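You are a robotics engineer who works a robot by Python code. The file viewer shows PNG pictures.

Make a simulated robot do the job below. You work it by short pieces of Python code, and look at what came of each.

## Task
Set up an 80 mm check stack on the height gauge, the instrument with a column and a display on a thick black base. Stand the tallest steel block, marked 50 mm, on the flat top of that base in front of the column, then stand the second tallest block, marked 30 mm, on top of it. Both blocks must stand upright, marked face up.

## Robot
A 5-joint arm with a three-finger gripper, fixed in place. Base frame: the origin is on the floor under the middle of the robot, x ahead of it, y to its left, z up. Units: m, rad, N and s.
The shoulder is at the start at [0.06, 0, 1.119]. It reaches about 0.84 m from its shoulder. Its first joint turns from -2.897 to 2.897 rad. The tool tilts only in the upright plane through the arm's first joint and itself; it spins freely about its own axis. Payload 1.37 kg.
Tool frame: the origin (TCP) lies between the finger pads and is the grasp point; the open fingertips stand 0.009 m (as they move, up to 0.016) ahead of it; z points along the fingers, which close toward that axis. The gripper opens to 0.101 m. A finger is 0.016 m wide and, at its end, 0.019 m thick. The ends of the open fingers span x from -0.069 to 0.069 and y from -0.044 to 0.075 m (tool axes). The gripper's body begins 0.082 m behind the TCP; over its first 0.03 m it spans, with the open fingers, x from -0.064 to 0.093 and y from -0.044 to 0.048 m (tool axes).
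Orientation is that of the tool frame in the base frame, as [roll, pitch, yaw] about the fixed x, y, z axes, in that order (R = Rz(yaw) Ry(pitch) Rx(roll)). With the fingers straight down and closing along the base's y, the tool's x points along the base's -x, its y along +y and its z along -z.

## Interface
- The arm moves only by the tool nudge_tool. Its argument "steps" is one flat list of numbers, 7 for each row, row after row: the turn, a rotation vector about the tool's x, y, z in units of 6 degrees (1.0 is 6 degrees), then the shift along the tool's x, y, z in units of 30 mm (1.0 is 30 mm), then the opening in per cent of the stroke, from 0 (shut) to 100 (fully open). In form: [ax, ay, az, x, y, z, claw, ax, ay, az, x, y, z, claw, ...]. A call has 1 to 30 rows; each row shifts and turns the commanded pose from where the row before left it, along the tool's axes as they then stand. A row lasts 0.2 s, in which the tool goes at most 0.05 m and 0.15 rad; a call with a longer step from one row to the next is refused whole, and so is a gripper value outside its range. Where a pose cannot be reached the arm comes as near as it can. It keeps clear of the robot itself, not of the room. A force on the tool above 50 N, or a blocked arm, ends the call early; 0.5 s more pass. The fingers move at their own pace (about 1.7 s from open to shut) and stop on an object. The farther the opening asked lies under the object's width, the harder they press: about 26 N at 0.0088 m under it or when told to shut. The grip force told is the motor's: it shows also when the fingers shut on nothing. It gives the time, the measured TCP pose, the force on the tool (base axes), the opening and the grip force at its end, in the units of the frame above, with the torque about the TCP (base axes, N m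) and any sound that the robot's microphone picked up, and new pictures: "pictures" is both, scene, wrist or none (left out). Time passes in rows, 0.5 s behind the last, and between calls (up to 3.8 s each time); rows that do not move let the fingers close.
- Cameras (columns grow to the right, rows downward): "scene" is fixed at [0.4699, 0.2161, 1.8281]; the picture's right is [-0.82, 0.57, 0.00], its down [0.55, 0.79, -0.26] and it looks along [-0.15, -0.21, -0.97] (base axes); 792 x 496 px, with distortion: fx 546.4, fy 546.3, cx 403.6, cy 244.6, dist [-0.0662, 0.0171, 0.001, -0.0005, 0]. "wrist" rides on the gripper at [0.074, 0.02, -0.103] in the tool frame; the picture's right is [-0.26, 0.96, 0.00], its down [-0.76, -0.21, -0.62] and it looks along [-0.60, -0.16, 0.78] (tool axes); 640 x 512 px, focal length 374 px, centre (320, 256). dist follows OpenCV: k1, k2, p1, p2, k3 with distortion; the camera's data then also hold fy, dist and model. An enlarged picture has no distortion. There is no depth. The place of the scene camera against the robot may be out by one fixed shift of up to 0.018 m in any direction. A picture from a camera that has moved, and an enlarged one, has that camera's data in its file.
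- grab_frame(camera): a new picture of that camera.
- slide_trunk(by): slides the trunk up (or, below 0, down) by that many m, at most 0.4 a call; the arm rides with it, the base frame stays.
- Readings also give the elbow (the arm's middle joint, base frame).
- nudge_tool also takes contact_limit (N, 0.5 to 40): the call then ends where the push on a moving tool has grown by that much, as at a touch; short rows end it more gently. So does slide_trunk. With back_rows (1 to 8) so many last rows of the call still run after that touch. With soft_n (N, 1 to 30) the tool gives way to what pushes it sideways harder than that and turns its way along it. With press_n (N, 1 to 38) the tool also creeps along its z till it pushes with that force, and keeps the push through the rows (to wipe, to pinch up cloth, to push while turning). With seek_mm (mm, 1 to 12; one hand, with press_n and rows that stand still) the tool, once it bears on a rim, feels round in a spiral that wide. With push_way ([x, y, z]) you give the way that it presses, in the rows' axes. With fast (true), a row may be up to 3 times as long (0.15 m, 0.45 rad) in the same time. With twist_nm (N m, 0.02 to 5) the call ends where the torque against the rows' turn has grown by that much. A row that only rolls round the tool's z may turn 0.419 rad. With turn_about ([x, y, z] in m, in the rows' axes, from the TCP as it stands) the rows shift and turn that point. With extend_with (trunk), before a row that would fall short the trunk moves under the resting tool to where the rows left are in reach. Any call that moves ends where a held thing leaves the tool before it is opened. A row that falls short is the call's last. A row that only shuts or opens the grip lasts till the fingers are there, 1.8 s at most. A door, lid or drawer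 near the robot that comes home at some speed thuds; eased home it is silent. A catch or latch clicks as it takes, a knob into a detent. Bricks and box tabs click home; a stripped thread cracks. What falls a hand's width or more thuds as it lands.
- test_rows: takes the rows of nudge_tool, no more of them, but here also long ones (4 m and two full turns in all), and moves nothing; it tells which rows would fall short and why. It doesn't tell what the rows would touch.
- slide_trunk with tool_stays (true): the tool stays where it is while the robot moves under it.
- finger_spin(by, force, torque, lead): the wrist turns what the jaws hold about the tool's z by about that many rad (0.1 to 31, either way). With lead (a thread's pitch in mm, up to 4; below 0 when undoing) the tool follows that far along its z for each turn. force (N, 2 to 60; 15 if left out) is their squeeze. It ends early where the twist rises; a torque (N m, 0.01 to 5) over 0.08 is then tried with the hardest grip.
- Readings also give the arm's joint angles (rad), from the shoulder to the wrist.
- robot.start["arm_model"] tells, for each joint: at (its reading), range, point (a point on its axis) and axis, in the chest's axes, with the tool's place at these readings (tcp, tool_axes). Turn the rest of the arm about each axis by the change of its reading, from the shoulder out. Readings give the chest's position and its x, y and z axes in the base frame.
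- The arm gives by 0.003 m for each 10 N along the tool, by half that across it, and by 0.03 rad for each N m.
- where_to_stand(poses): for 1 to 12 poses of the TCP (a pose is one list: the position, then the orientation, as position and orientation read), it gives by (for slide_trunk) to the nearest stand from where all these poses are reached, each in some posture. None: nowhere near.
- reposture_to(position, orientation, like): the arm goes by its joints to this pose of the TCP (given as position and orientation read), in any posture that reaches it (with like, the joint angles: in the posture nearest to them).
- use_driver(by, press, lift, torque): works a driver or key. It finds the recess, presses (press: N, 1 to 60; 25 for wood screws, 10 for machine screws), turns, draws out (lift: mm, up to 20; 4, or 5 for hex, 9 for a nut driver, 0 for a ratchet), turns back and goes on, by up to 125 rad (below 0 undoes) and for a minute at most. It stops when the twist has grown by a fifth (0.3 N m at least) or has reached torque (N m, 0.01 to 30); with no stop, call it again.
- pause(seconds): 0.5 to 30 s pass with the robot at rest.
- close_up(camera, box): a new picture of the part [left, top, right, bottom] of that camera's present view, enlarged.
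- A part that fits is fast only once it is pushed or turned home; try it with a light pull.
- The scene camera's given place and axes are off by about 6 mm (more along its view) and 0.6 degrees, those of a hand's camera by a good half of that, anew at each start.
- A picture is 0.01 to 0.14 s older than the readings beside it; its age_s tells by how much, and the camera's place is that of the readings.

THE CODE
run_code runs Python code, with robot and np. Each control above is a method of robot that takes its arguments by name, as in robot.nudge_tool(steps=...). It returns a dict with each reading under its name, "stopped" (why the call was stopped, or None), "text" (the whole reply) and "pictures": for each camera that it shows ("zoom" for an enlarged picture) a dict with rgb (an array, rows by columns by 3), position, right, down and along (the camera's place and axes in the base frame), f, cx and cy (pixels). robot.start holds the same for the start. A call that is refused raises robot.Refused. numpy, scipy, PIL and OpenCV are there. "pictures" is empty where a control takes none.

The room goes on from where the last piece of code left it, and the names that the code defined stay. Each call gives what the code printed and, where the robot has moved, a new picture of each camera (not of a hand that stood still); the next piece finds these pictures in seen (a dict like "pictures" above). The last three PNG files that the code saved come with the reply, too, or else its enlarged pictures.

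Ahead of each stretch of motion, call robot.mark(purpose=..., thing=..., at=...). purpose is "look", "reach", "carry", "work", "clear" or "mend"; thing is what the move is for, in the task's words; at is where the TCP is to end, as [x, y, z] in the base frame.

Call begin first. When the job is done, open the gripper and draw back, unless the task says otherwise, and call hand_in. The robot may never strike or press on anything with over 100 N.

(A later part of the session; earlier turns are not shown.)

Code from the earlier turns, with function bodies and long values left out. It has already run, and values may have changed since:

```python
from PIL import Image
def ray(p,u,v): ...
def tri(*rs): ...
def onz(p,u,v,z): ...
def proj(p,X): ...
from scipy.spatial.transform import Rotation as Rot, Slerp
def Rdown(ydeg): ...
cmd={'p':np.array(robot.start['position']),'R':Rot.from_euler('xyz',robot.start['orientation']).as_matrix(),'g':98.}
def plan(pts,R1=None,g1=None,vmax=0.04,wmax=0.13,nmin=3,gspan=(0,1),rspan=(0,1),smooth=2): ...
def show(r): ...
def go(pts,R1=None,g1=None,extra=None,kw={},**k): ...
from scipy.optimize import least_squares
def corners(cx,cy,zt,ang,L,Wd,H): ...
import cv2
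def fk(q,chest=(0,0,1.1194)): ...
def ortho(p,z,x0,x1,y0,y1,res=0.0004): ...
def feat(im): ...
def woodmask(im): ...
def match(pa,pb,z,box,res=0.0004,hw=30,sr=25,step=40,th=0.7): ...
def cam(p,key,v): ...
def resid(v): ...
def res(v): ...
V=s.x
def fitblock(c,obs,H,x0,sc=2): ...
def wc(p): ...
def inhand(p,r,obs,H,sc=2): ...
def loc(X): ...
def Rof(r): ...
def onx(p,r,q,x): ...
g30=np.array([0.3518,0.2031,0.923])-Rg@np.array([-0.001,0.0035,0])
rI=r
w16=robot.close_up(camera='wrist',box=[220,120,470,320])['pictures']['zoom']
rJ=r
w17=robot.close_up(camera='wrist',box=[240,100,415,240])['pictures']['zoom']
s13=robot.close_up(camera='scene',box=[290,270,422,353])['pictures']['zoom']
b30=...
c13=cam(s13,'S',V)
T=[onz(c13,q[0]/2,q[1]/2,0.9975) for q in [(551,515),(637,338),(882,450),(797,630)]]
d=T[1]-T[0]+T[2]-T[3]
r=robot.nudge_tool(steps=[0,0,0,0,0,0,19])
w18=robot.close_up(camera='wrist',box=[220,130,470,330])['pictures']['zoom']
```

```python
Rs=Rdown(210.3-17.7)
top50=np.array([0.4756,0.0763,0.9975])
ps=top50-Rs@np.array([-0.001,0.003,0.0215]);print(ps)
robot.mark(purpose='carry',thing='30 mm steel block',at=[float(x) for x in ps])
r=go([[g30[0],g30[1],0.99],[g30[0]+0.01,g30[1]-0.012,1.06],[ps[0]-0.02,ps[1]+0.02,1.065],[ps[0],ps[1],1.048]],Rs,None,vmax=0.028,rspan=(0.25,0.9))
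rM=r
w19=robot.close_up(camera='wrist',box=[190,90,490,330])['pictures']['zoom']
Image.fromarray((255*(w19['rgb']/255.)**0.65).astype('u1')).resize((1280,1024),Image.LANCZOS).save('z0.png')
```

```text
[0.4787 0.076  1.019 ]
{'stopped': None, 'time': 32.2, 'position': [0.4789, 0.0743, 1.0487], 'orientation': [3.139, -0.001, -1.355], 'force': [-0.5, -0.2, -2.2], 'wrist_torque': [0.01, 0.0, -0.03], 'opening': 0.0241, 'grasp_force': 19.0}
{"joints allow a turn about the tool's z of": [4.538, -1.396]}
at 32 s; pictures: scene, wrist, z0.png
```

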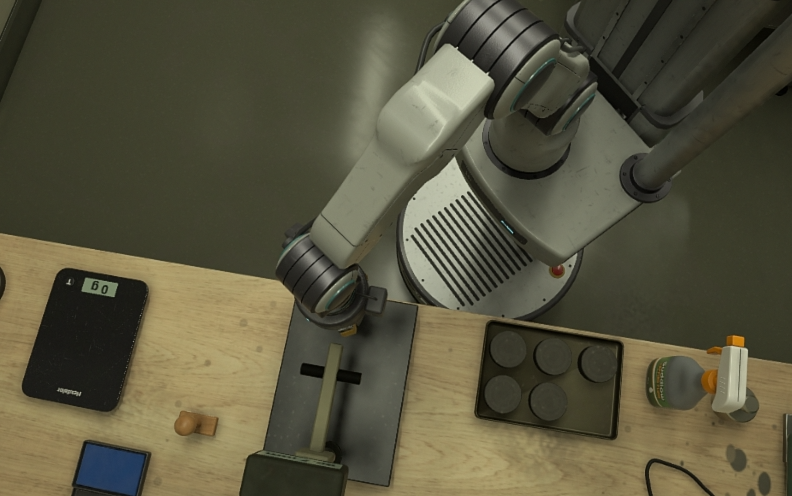

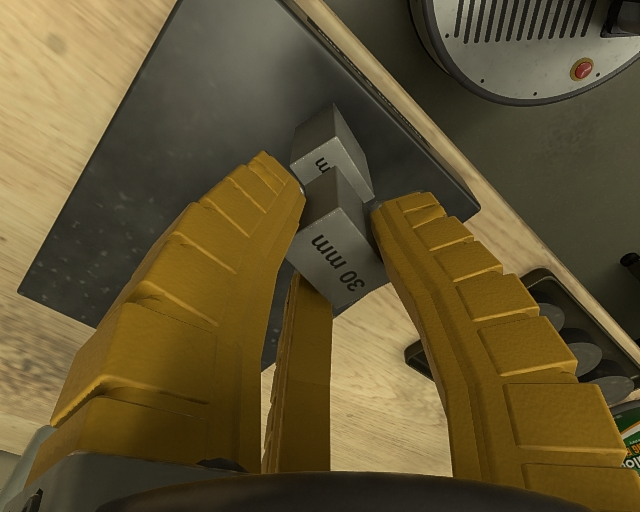

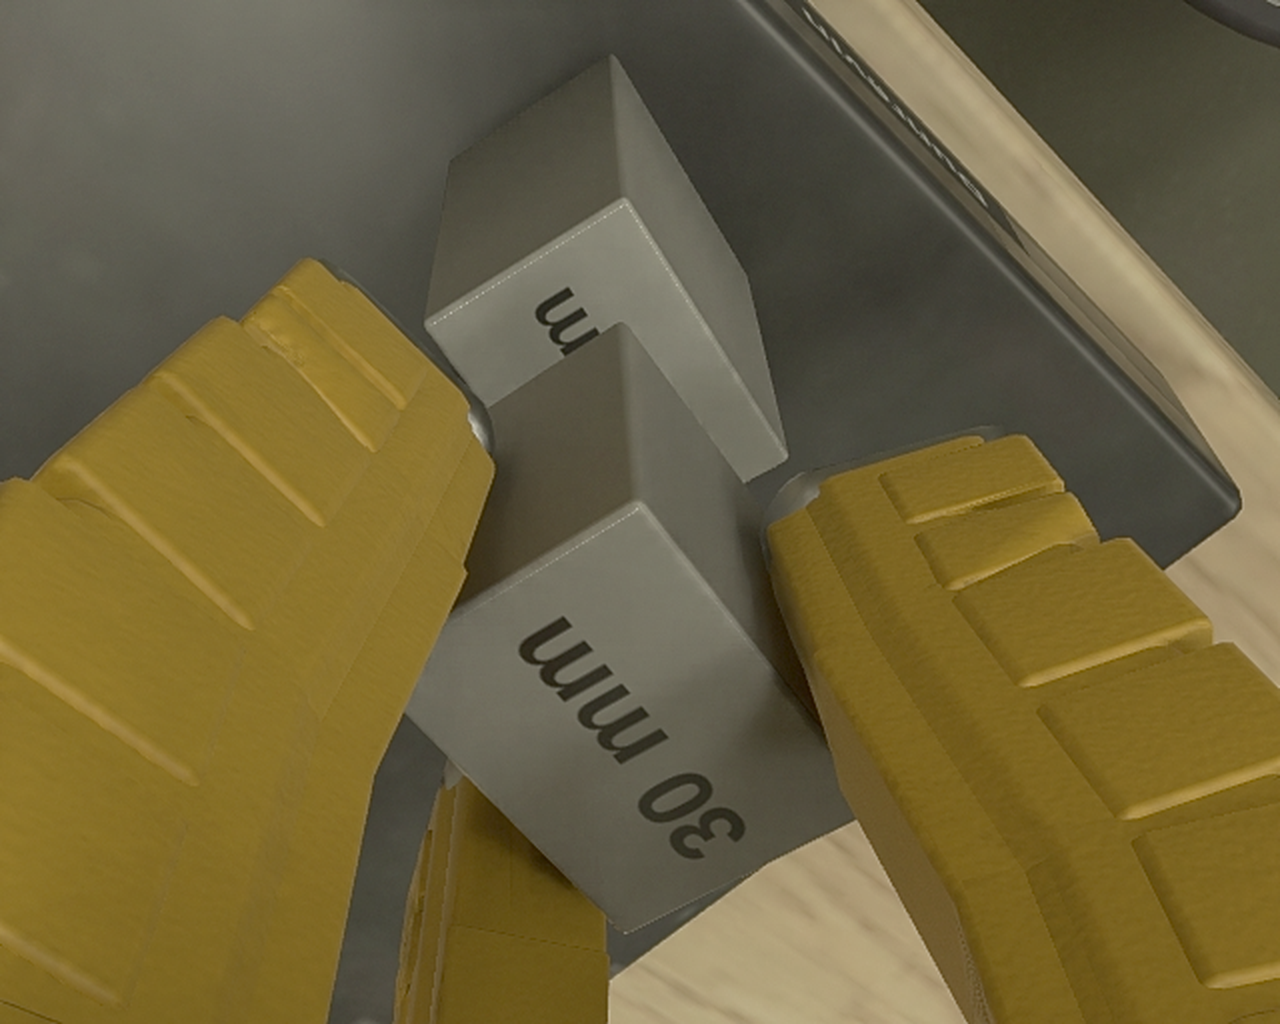

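```python
def fit6(p,r,obs,lines,H,x0,sc=2):
    c=wc(p);R=Rof(r);P=np.array(r['position']);L,Wd=0.0348,0.0248
    lc=np.array([[sx*L/2,sy*Wd/2,z] for z in (-(H-.0002),0) for sx,sy in [(1,-1),(1,1),(-1,1),(-1,-1)]])
    def res(v):
        X=P+(Rot.from_rotvec(v[3:]).apply(lc)+v[:3])@R.T;U=[proj(c,x) for x in X]
        o=[U[i]-np.array(q)/sc for i,q in obs.items()]
        for i,j,q in lines:
            d=U[j]-U[i];d/=np.linalg.norm(d);e=np.array(q)/sc-U[i];o.append([d[0]*e[1]-d[1]*e[0]])
        return np.concatenate(o)
    s=least_squares(res,x0);print(s.x[:3],np.degrees(s.x[3:]),s.fun.round(1));return s.x
h30=fit6(w19,rM,{1:(639,498),3:(624,936),5:(620,318)},[(0,1,(457,604)),(0,3,(406,714)),(1,2,(822,735)),(2,3,(855,821)),(4,5,(489,403)),(5,6,(742,482))],0.03,[0,0.003,0.021,0,0,-0.3])
b50=fitblock(wc(w19),{0:(422,323),1:(626,194),2:(790,457),4:(449,160),5:(613,53),6:(748,275)},0.05,[0.475,0.077,0.998,3.68])
bot=rM['position']+Rof(rM)@h30[:3];print(bot,b50[:3]-bot)
Rb=Rof(rM)@Rot.from_rotvec(h30[3:]).as_matrix();print(np.degrees(np.arctan2(Rb[1,1],Rb[0,1]))%360)
```

```text
[-0.001   0.0017  0.0212] [  0.7725  -0.2061 -20.4963] [-0.6 -0.7 -1.1  0.1  0.6 -0.5 -1.4 -0.4  0.7 -0.4 -0.6 -0.1]
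[0.4765 0.076  0.9963 3.672 ] 210.3879304347296 [ 0.5  0.  -0.3  0.9 -0.1 -0.2  0.1 -0.2 -0.2 -1.1  0.   0.5]
[0.4769 0.0749 1.0275] [-0.0004  0.0011 -0.0312]
212.86037920331233
at 32 s; pictures: none, as the robot has not moved
```

```python
e=cmd['p']+np.array([-0.0004,0.0010,-0.0318])
robot.mark(purpose='carry',thing='30 mm steel block',at=[float(x) for x in e])
r=go([[e[0],e[1],e[2]+0.02],e],Rdown(192.6-2.4),None,vmax=0.0055,rspan=(0,0.6),kw=dict(contact_limit=7));rN=r
w20=robot.close_up(camera='wrist',box=[190,90,490,330])['pictures']['zoom']
Image.fromarray((255*(w20['rgb']/255.)**0.65).astype('u1')).resize((1280,1024),Image.LANCZOS).save('z0.png')
```

```text
{'stopped': None, 'time': 34.3, 'position': [0.4797, 0.0768, 1.018], 'orientation': [3.139, 0.0, -1.391], 'force': [0.5, -0.5, 2.4], 'wrist_torque': [0.07, 0.02, -0.01], 'opening': 0.0245, 'grasp_force': 19.5}
{"joints allow a turn about the tool's z of": [4.538, -1.396]}
at 34 s; pictures: scene, wrist, z0.png
```

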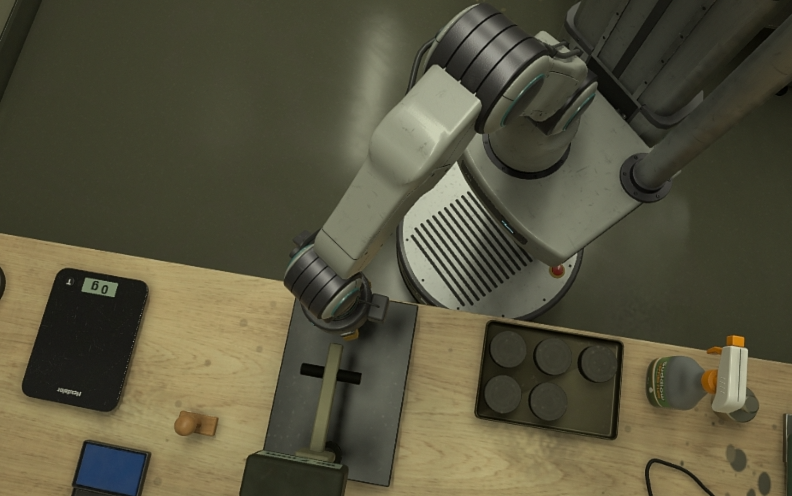

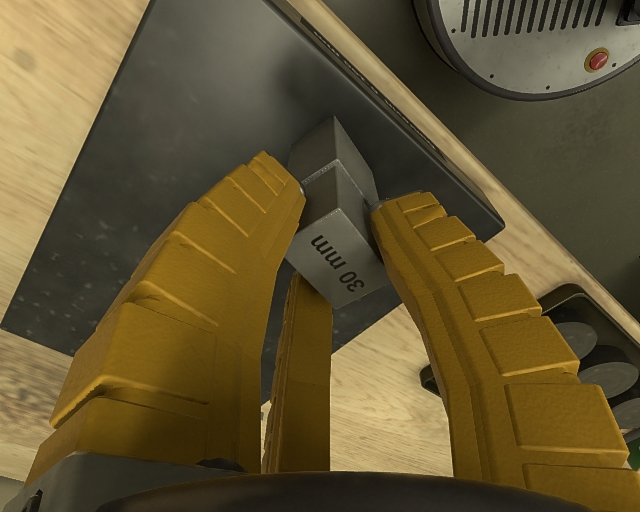

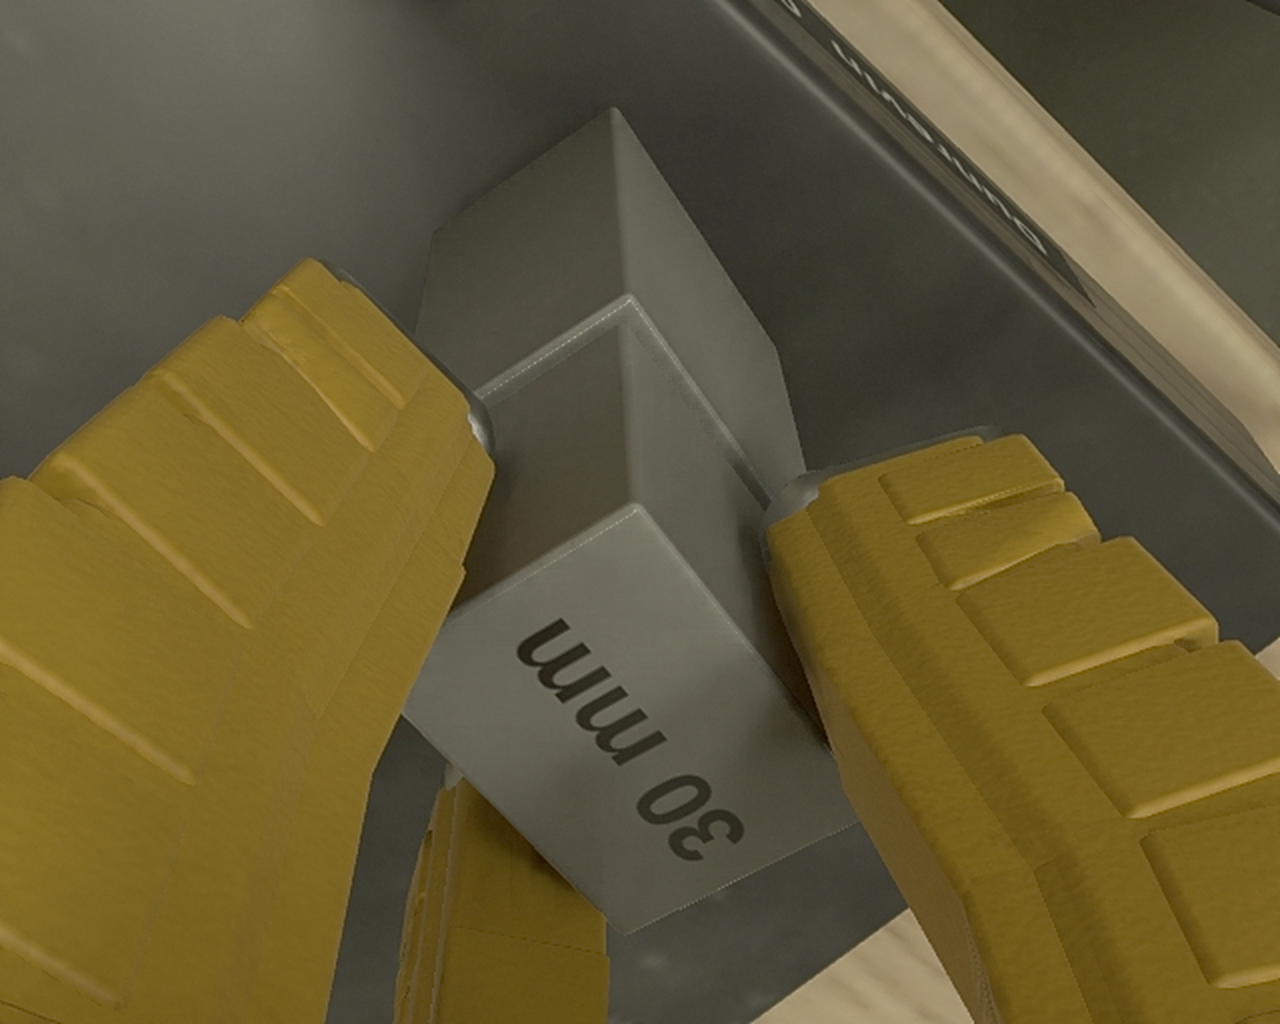

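```python
fin=[0.43,-0.01,1.15]
robot.mark(purpose='clear',thing='30 mm steel block',at=fin)
r=robot.nudge_tool(steps=[0,0,0,0,0,0,53]);cmd['g']=53;show(r)
assert r['opening']>0.047 and r['stopped'] is None and np.linalg.norm(r['force'])<3
r=go([[e[0],e[1],1.06],[e[0],e[1],1.11],fin],None,100,vmax=0.028,gspan=(0.6,1))
s14=robot.close_up(camera='scene',box=[290,270,422,353])['pictures']['zoom']
Image.fromarray(s14['rgb']).resize((1584,996),Image.LANCZOS).save('z0.png')
s15=robot.close_up(camera='scene',box=[230,390,400,496])['pictures']['zoom']
Image.fromarray(s15['rgb']).save('z1.png')
```

```text
{'stopped': None, 'time': 35.7, 'position': [0.4797, 0.0773, 1.0179], 'orientation': [3.135, -0.002, -1.388], 'force': [-0.2, 0.2, 0.0], 'wrist_torque': [0.04, -0.01, 0.0], 'opening': 0.0521, 'grasp_force': 2.5}
{'mean force': [0.22, -0.4, 0.04], "joints allow a turn about the tool's z of": [4.538, -1.396]}
{'stopped': None, 'time': 38.4, 'position': [0.4287, -0.0137, 1.1501], 'orientation': [-3.138, -0.002, -1.395], 'force': [-0.2, 0.0, 0.1], 'wrist_torque': [0.0, -0.01, 0.0], 'opening': 0.0991, 'grasp_force': 0.1}
{"joints allow a turn about the tool's z of": [4.712, -1.222]}
at 38 s; pictures: scene, wrist, z0.png, z1.png
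```

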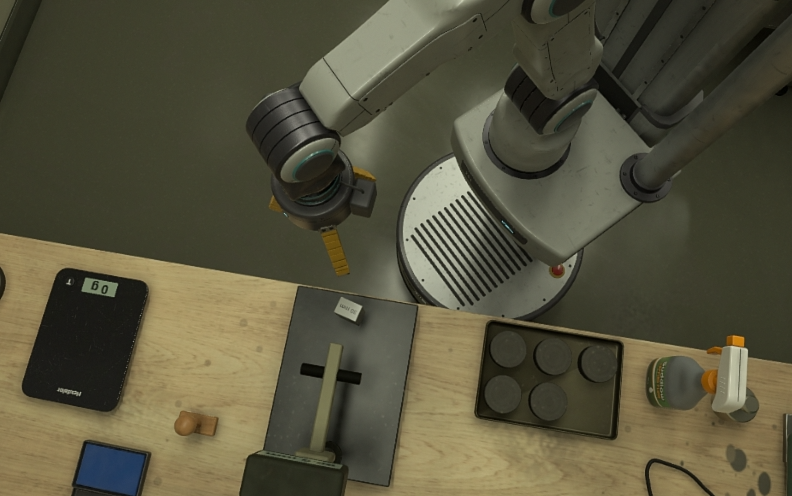

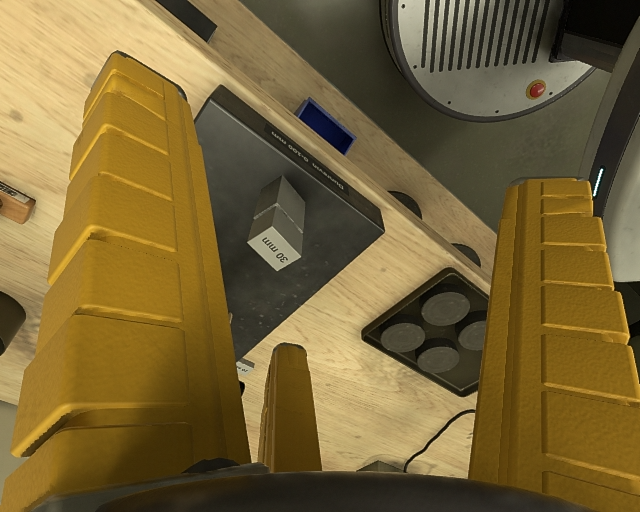

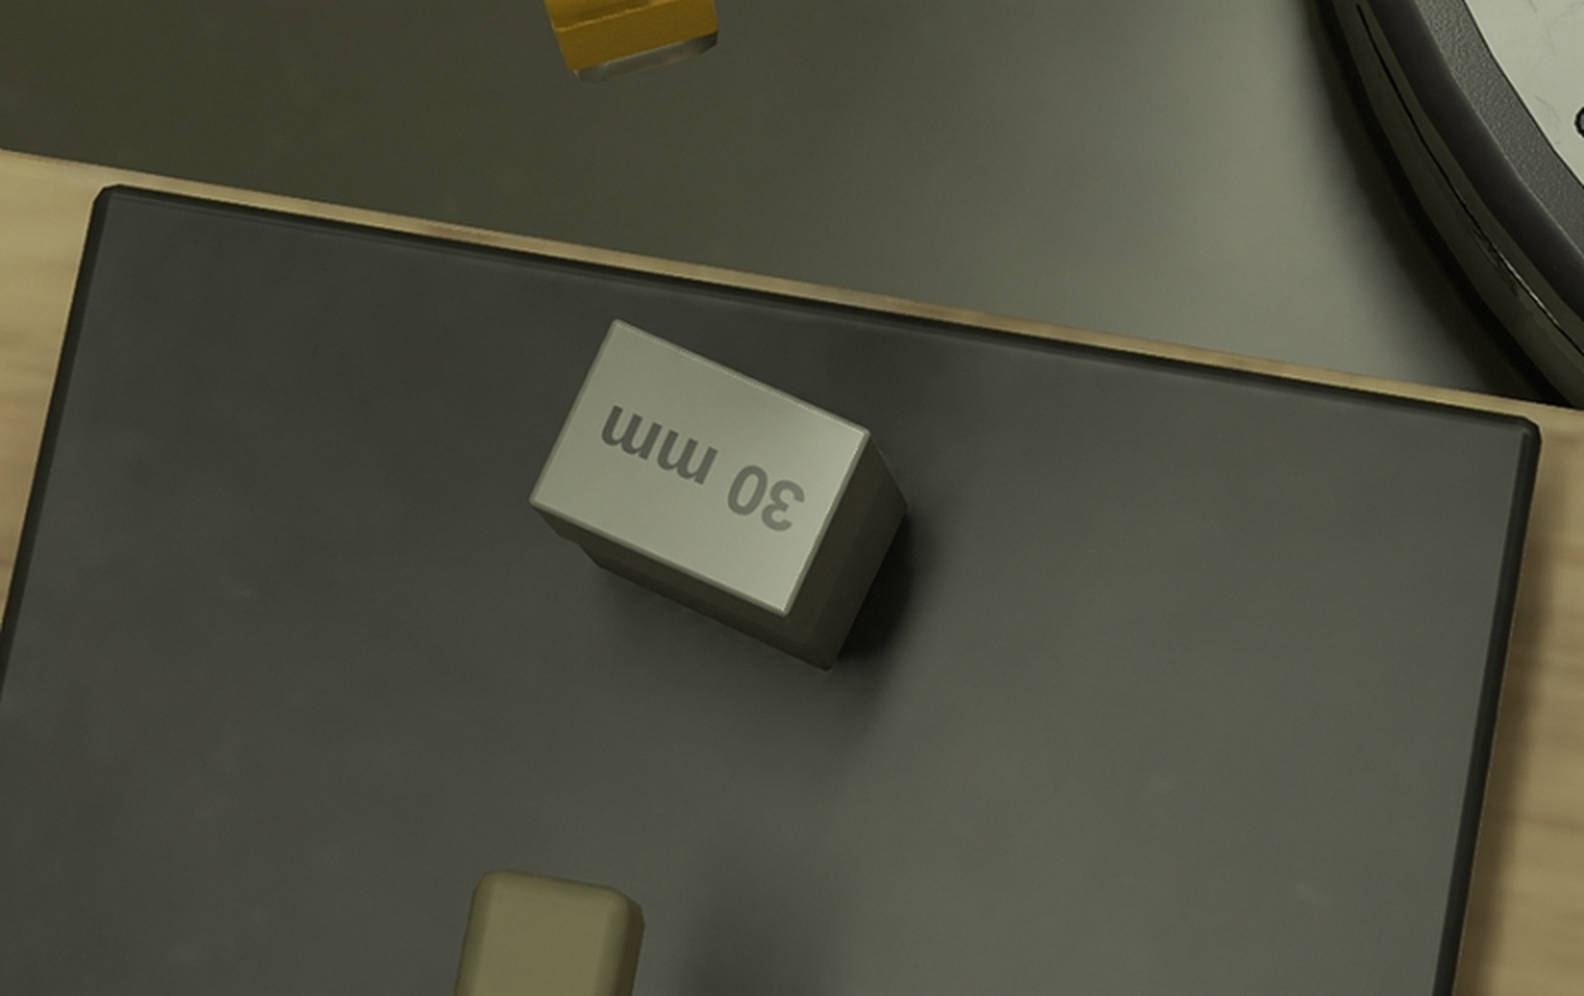

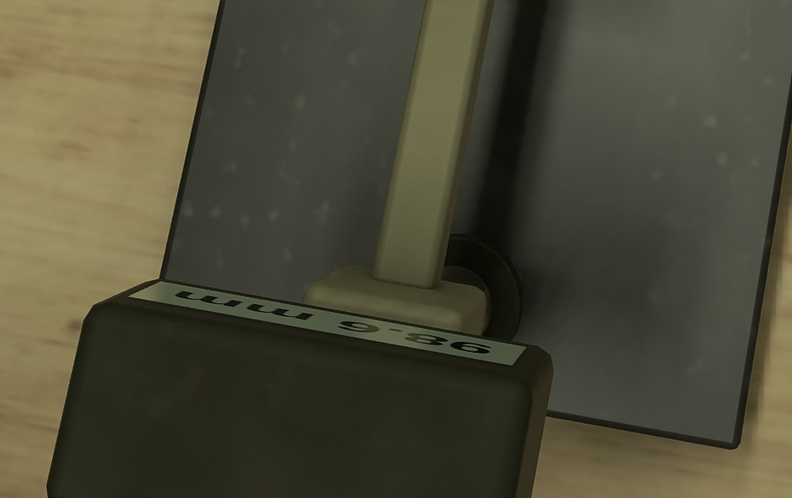

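```python
w21=robot.close_up(camera='wrist',box=[200,160,360,288])['pictures']['zoom']
im=np.array(Image.fromarray(w21['rgb']).resize((1280,1024),Image.LANCZOS));c=wc(w21)
for X in corners(0.4765,0.076,1.027,np.radians(210.3),.035,.025,.08):
    cv2.circle(im,tuple(int(2*x) for x in proj(c,X)),5,(255,0,0),-1)
Image.fromarray(im).save('z0.png')
```

```text
at 38 s; pictures: z0.png
```

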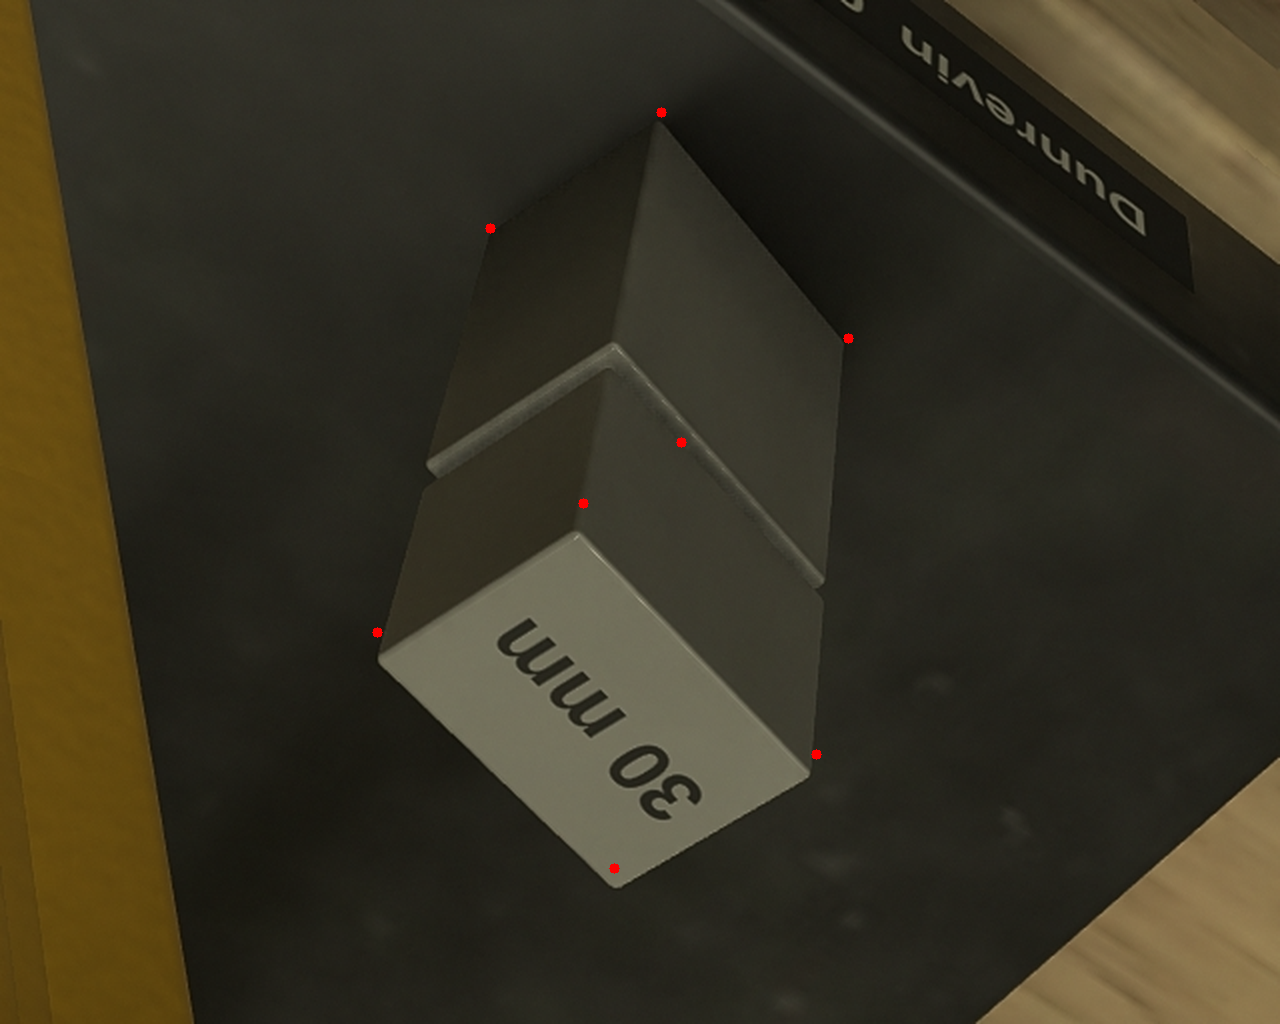

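Request:
hand_in()

```text
Handed in.
```

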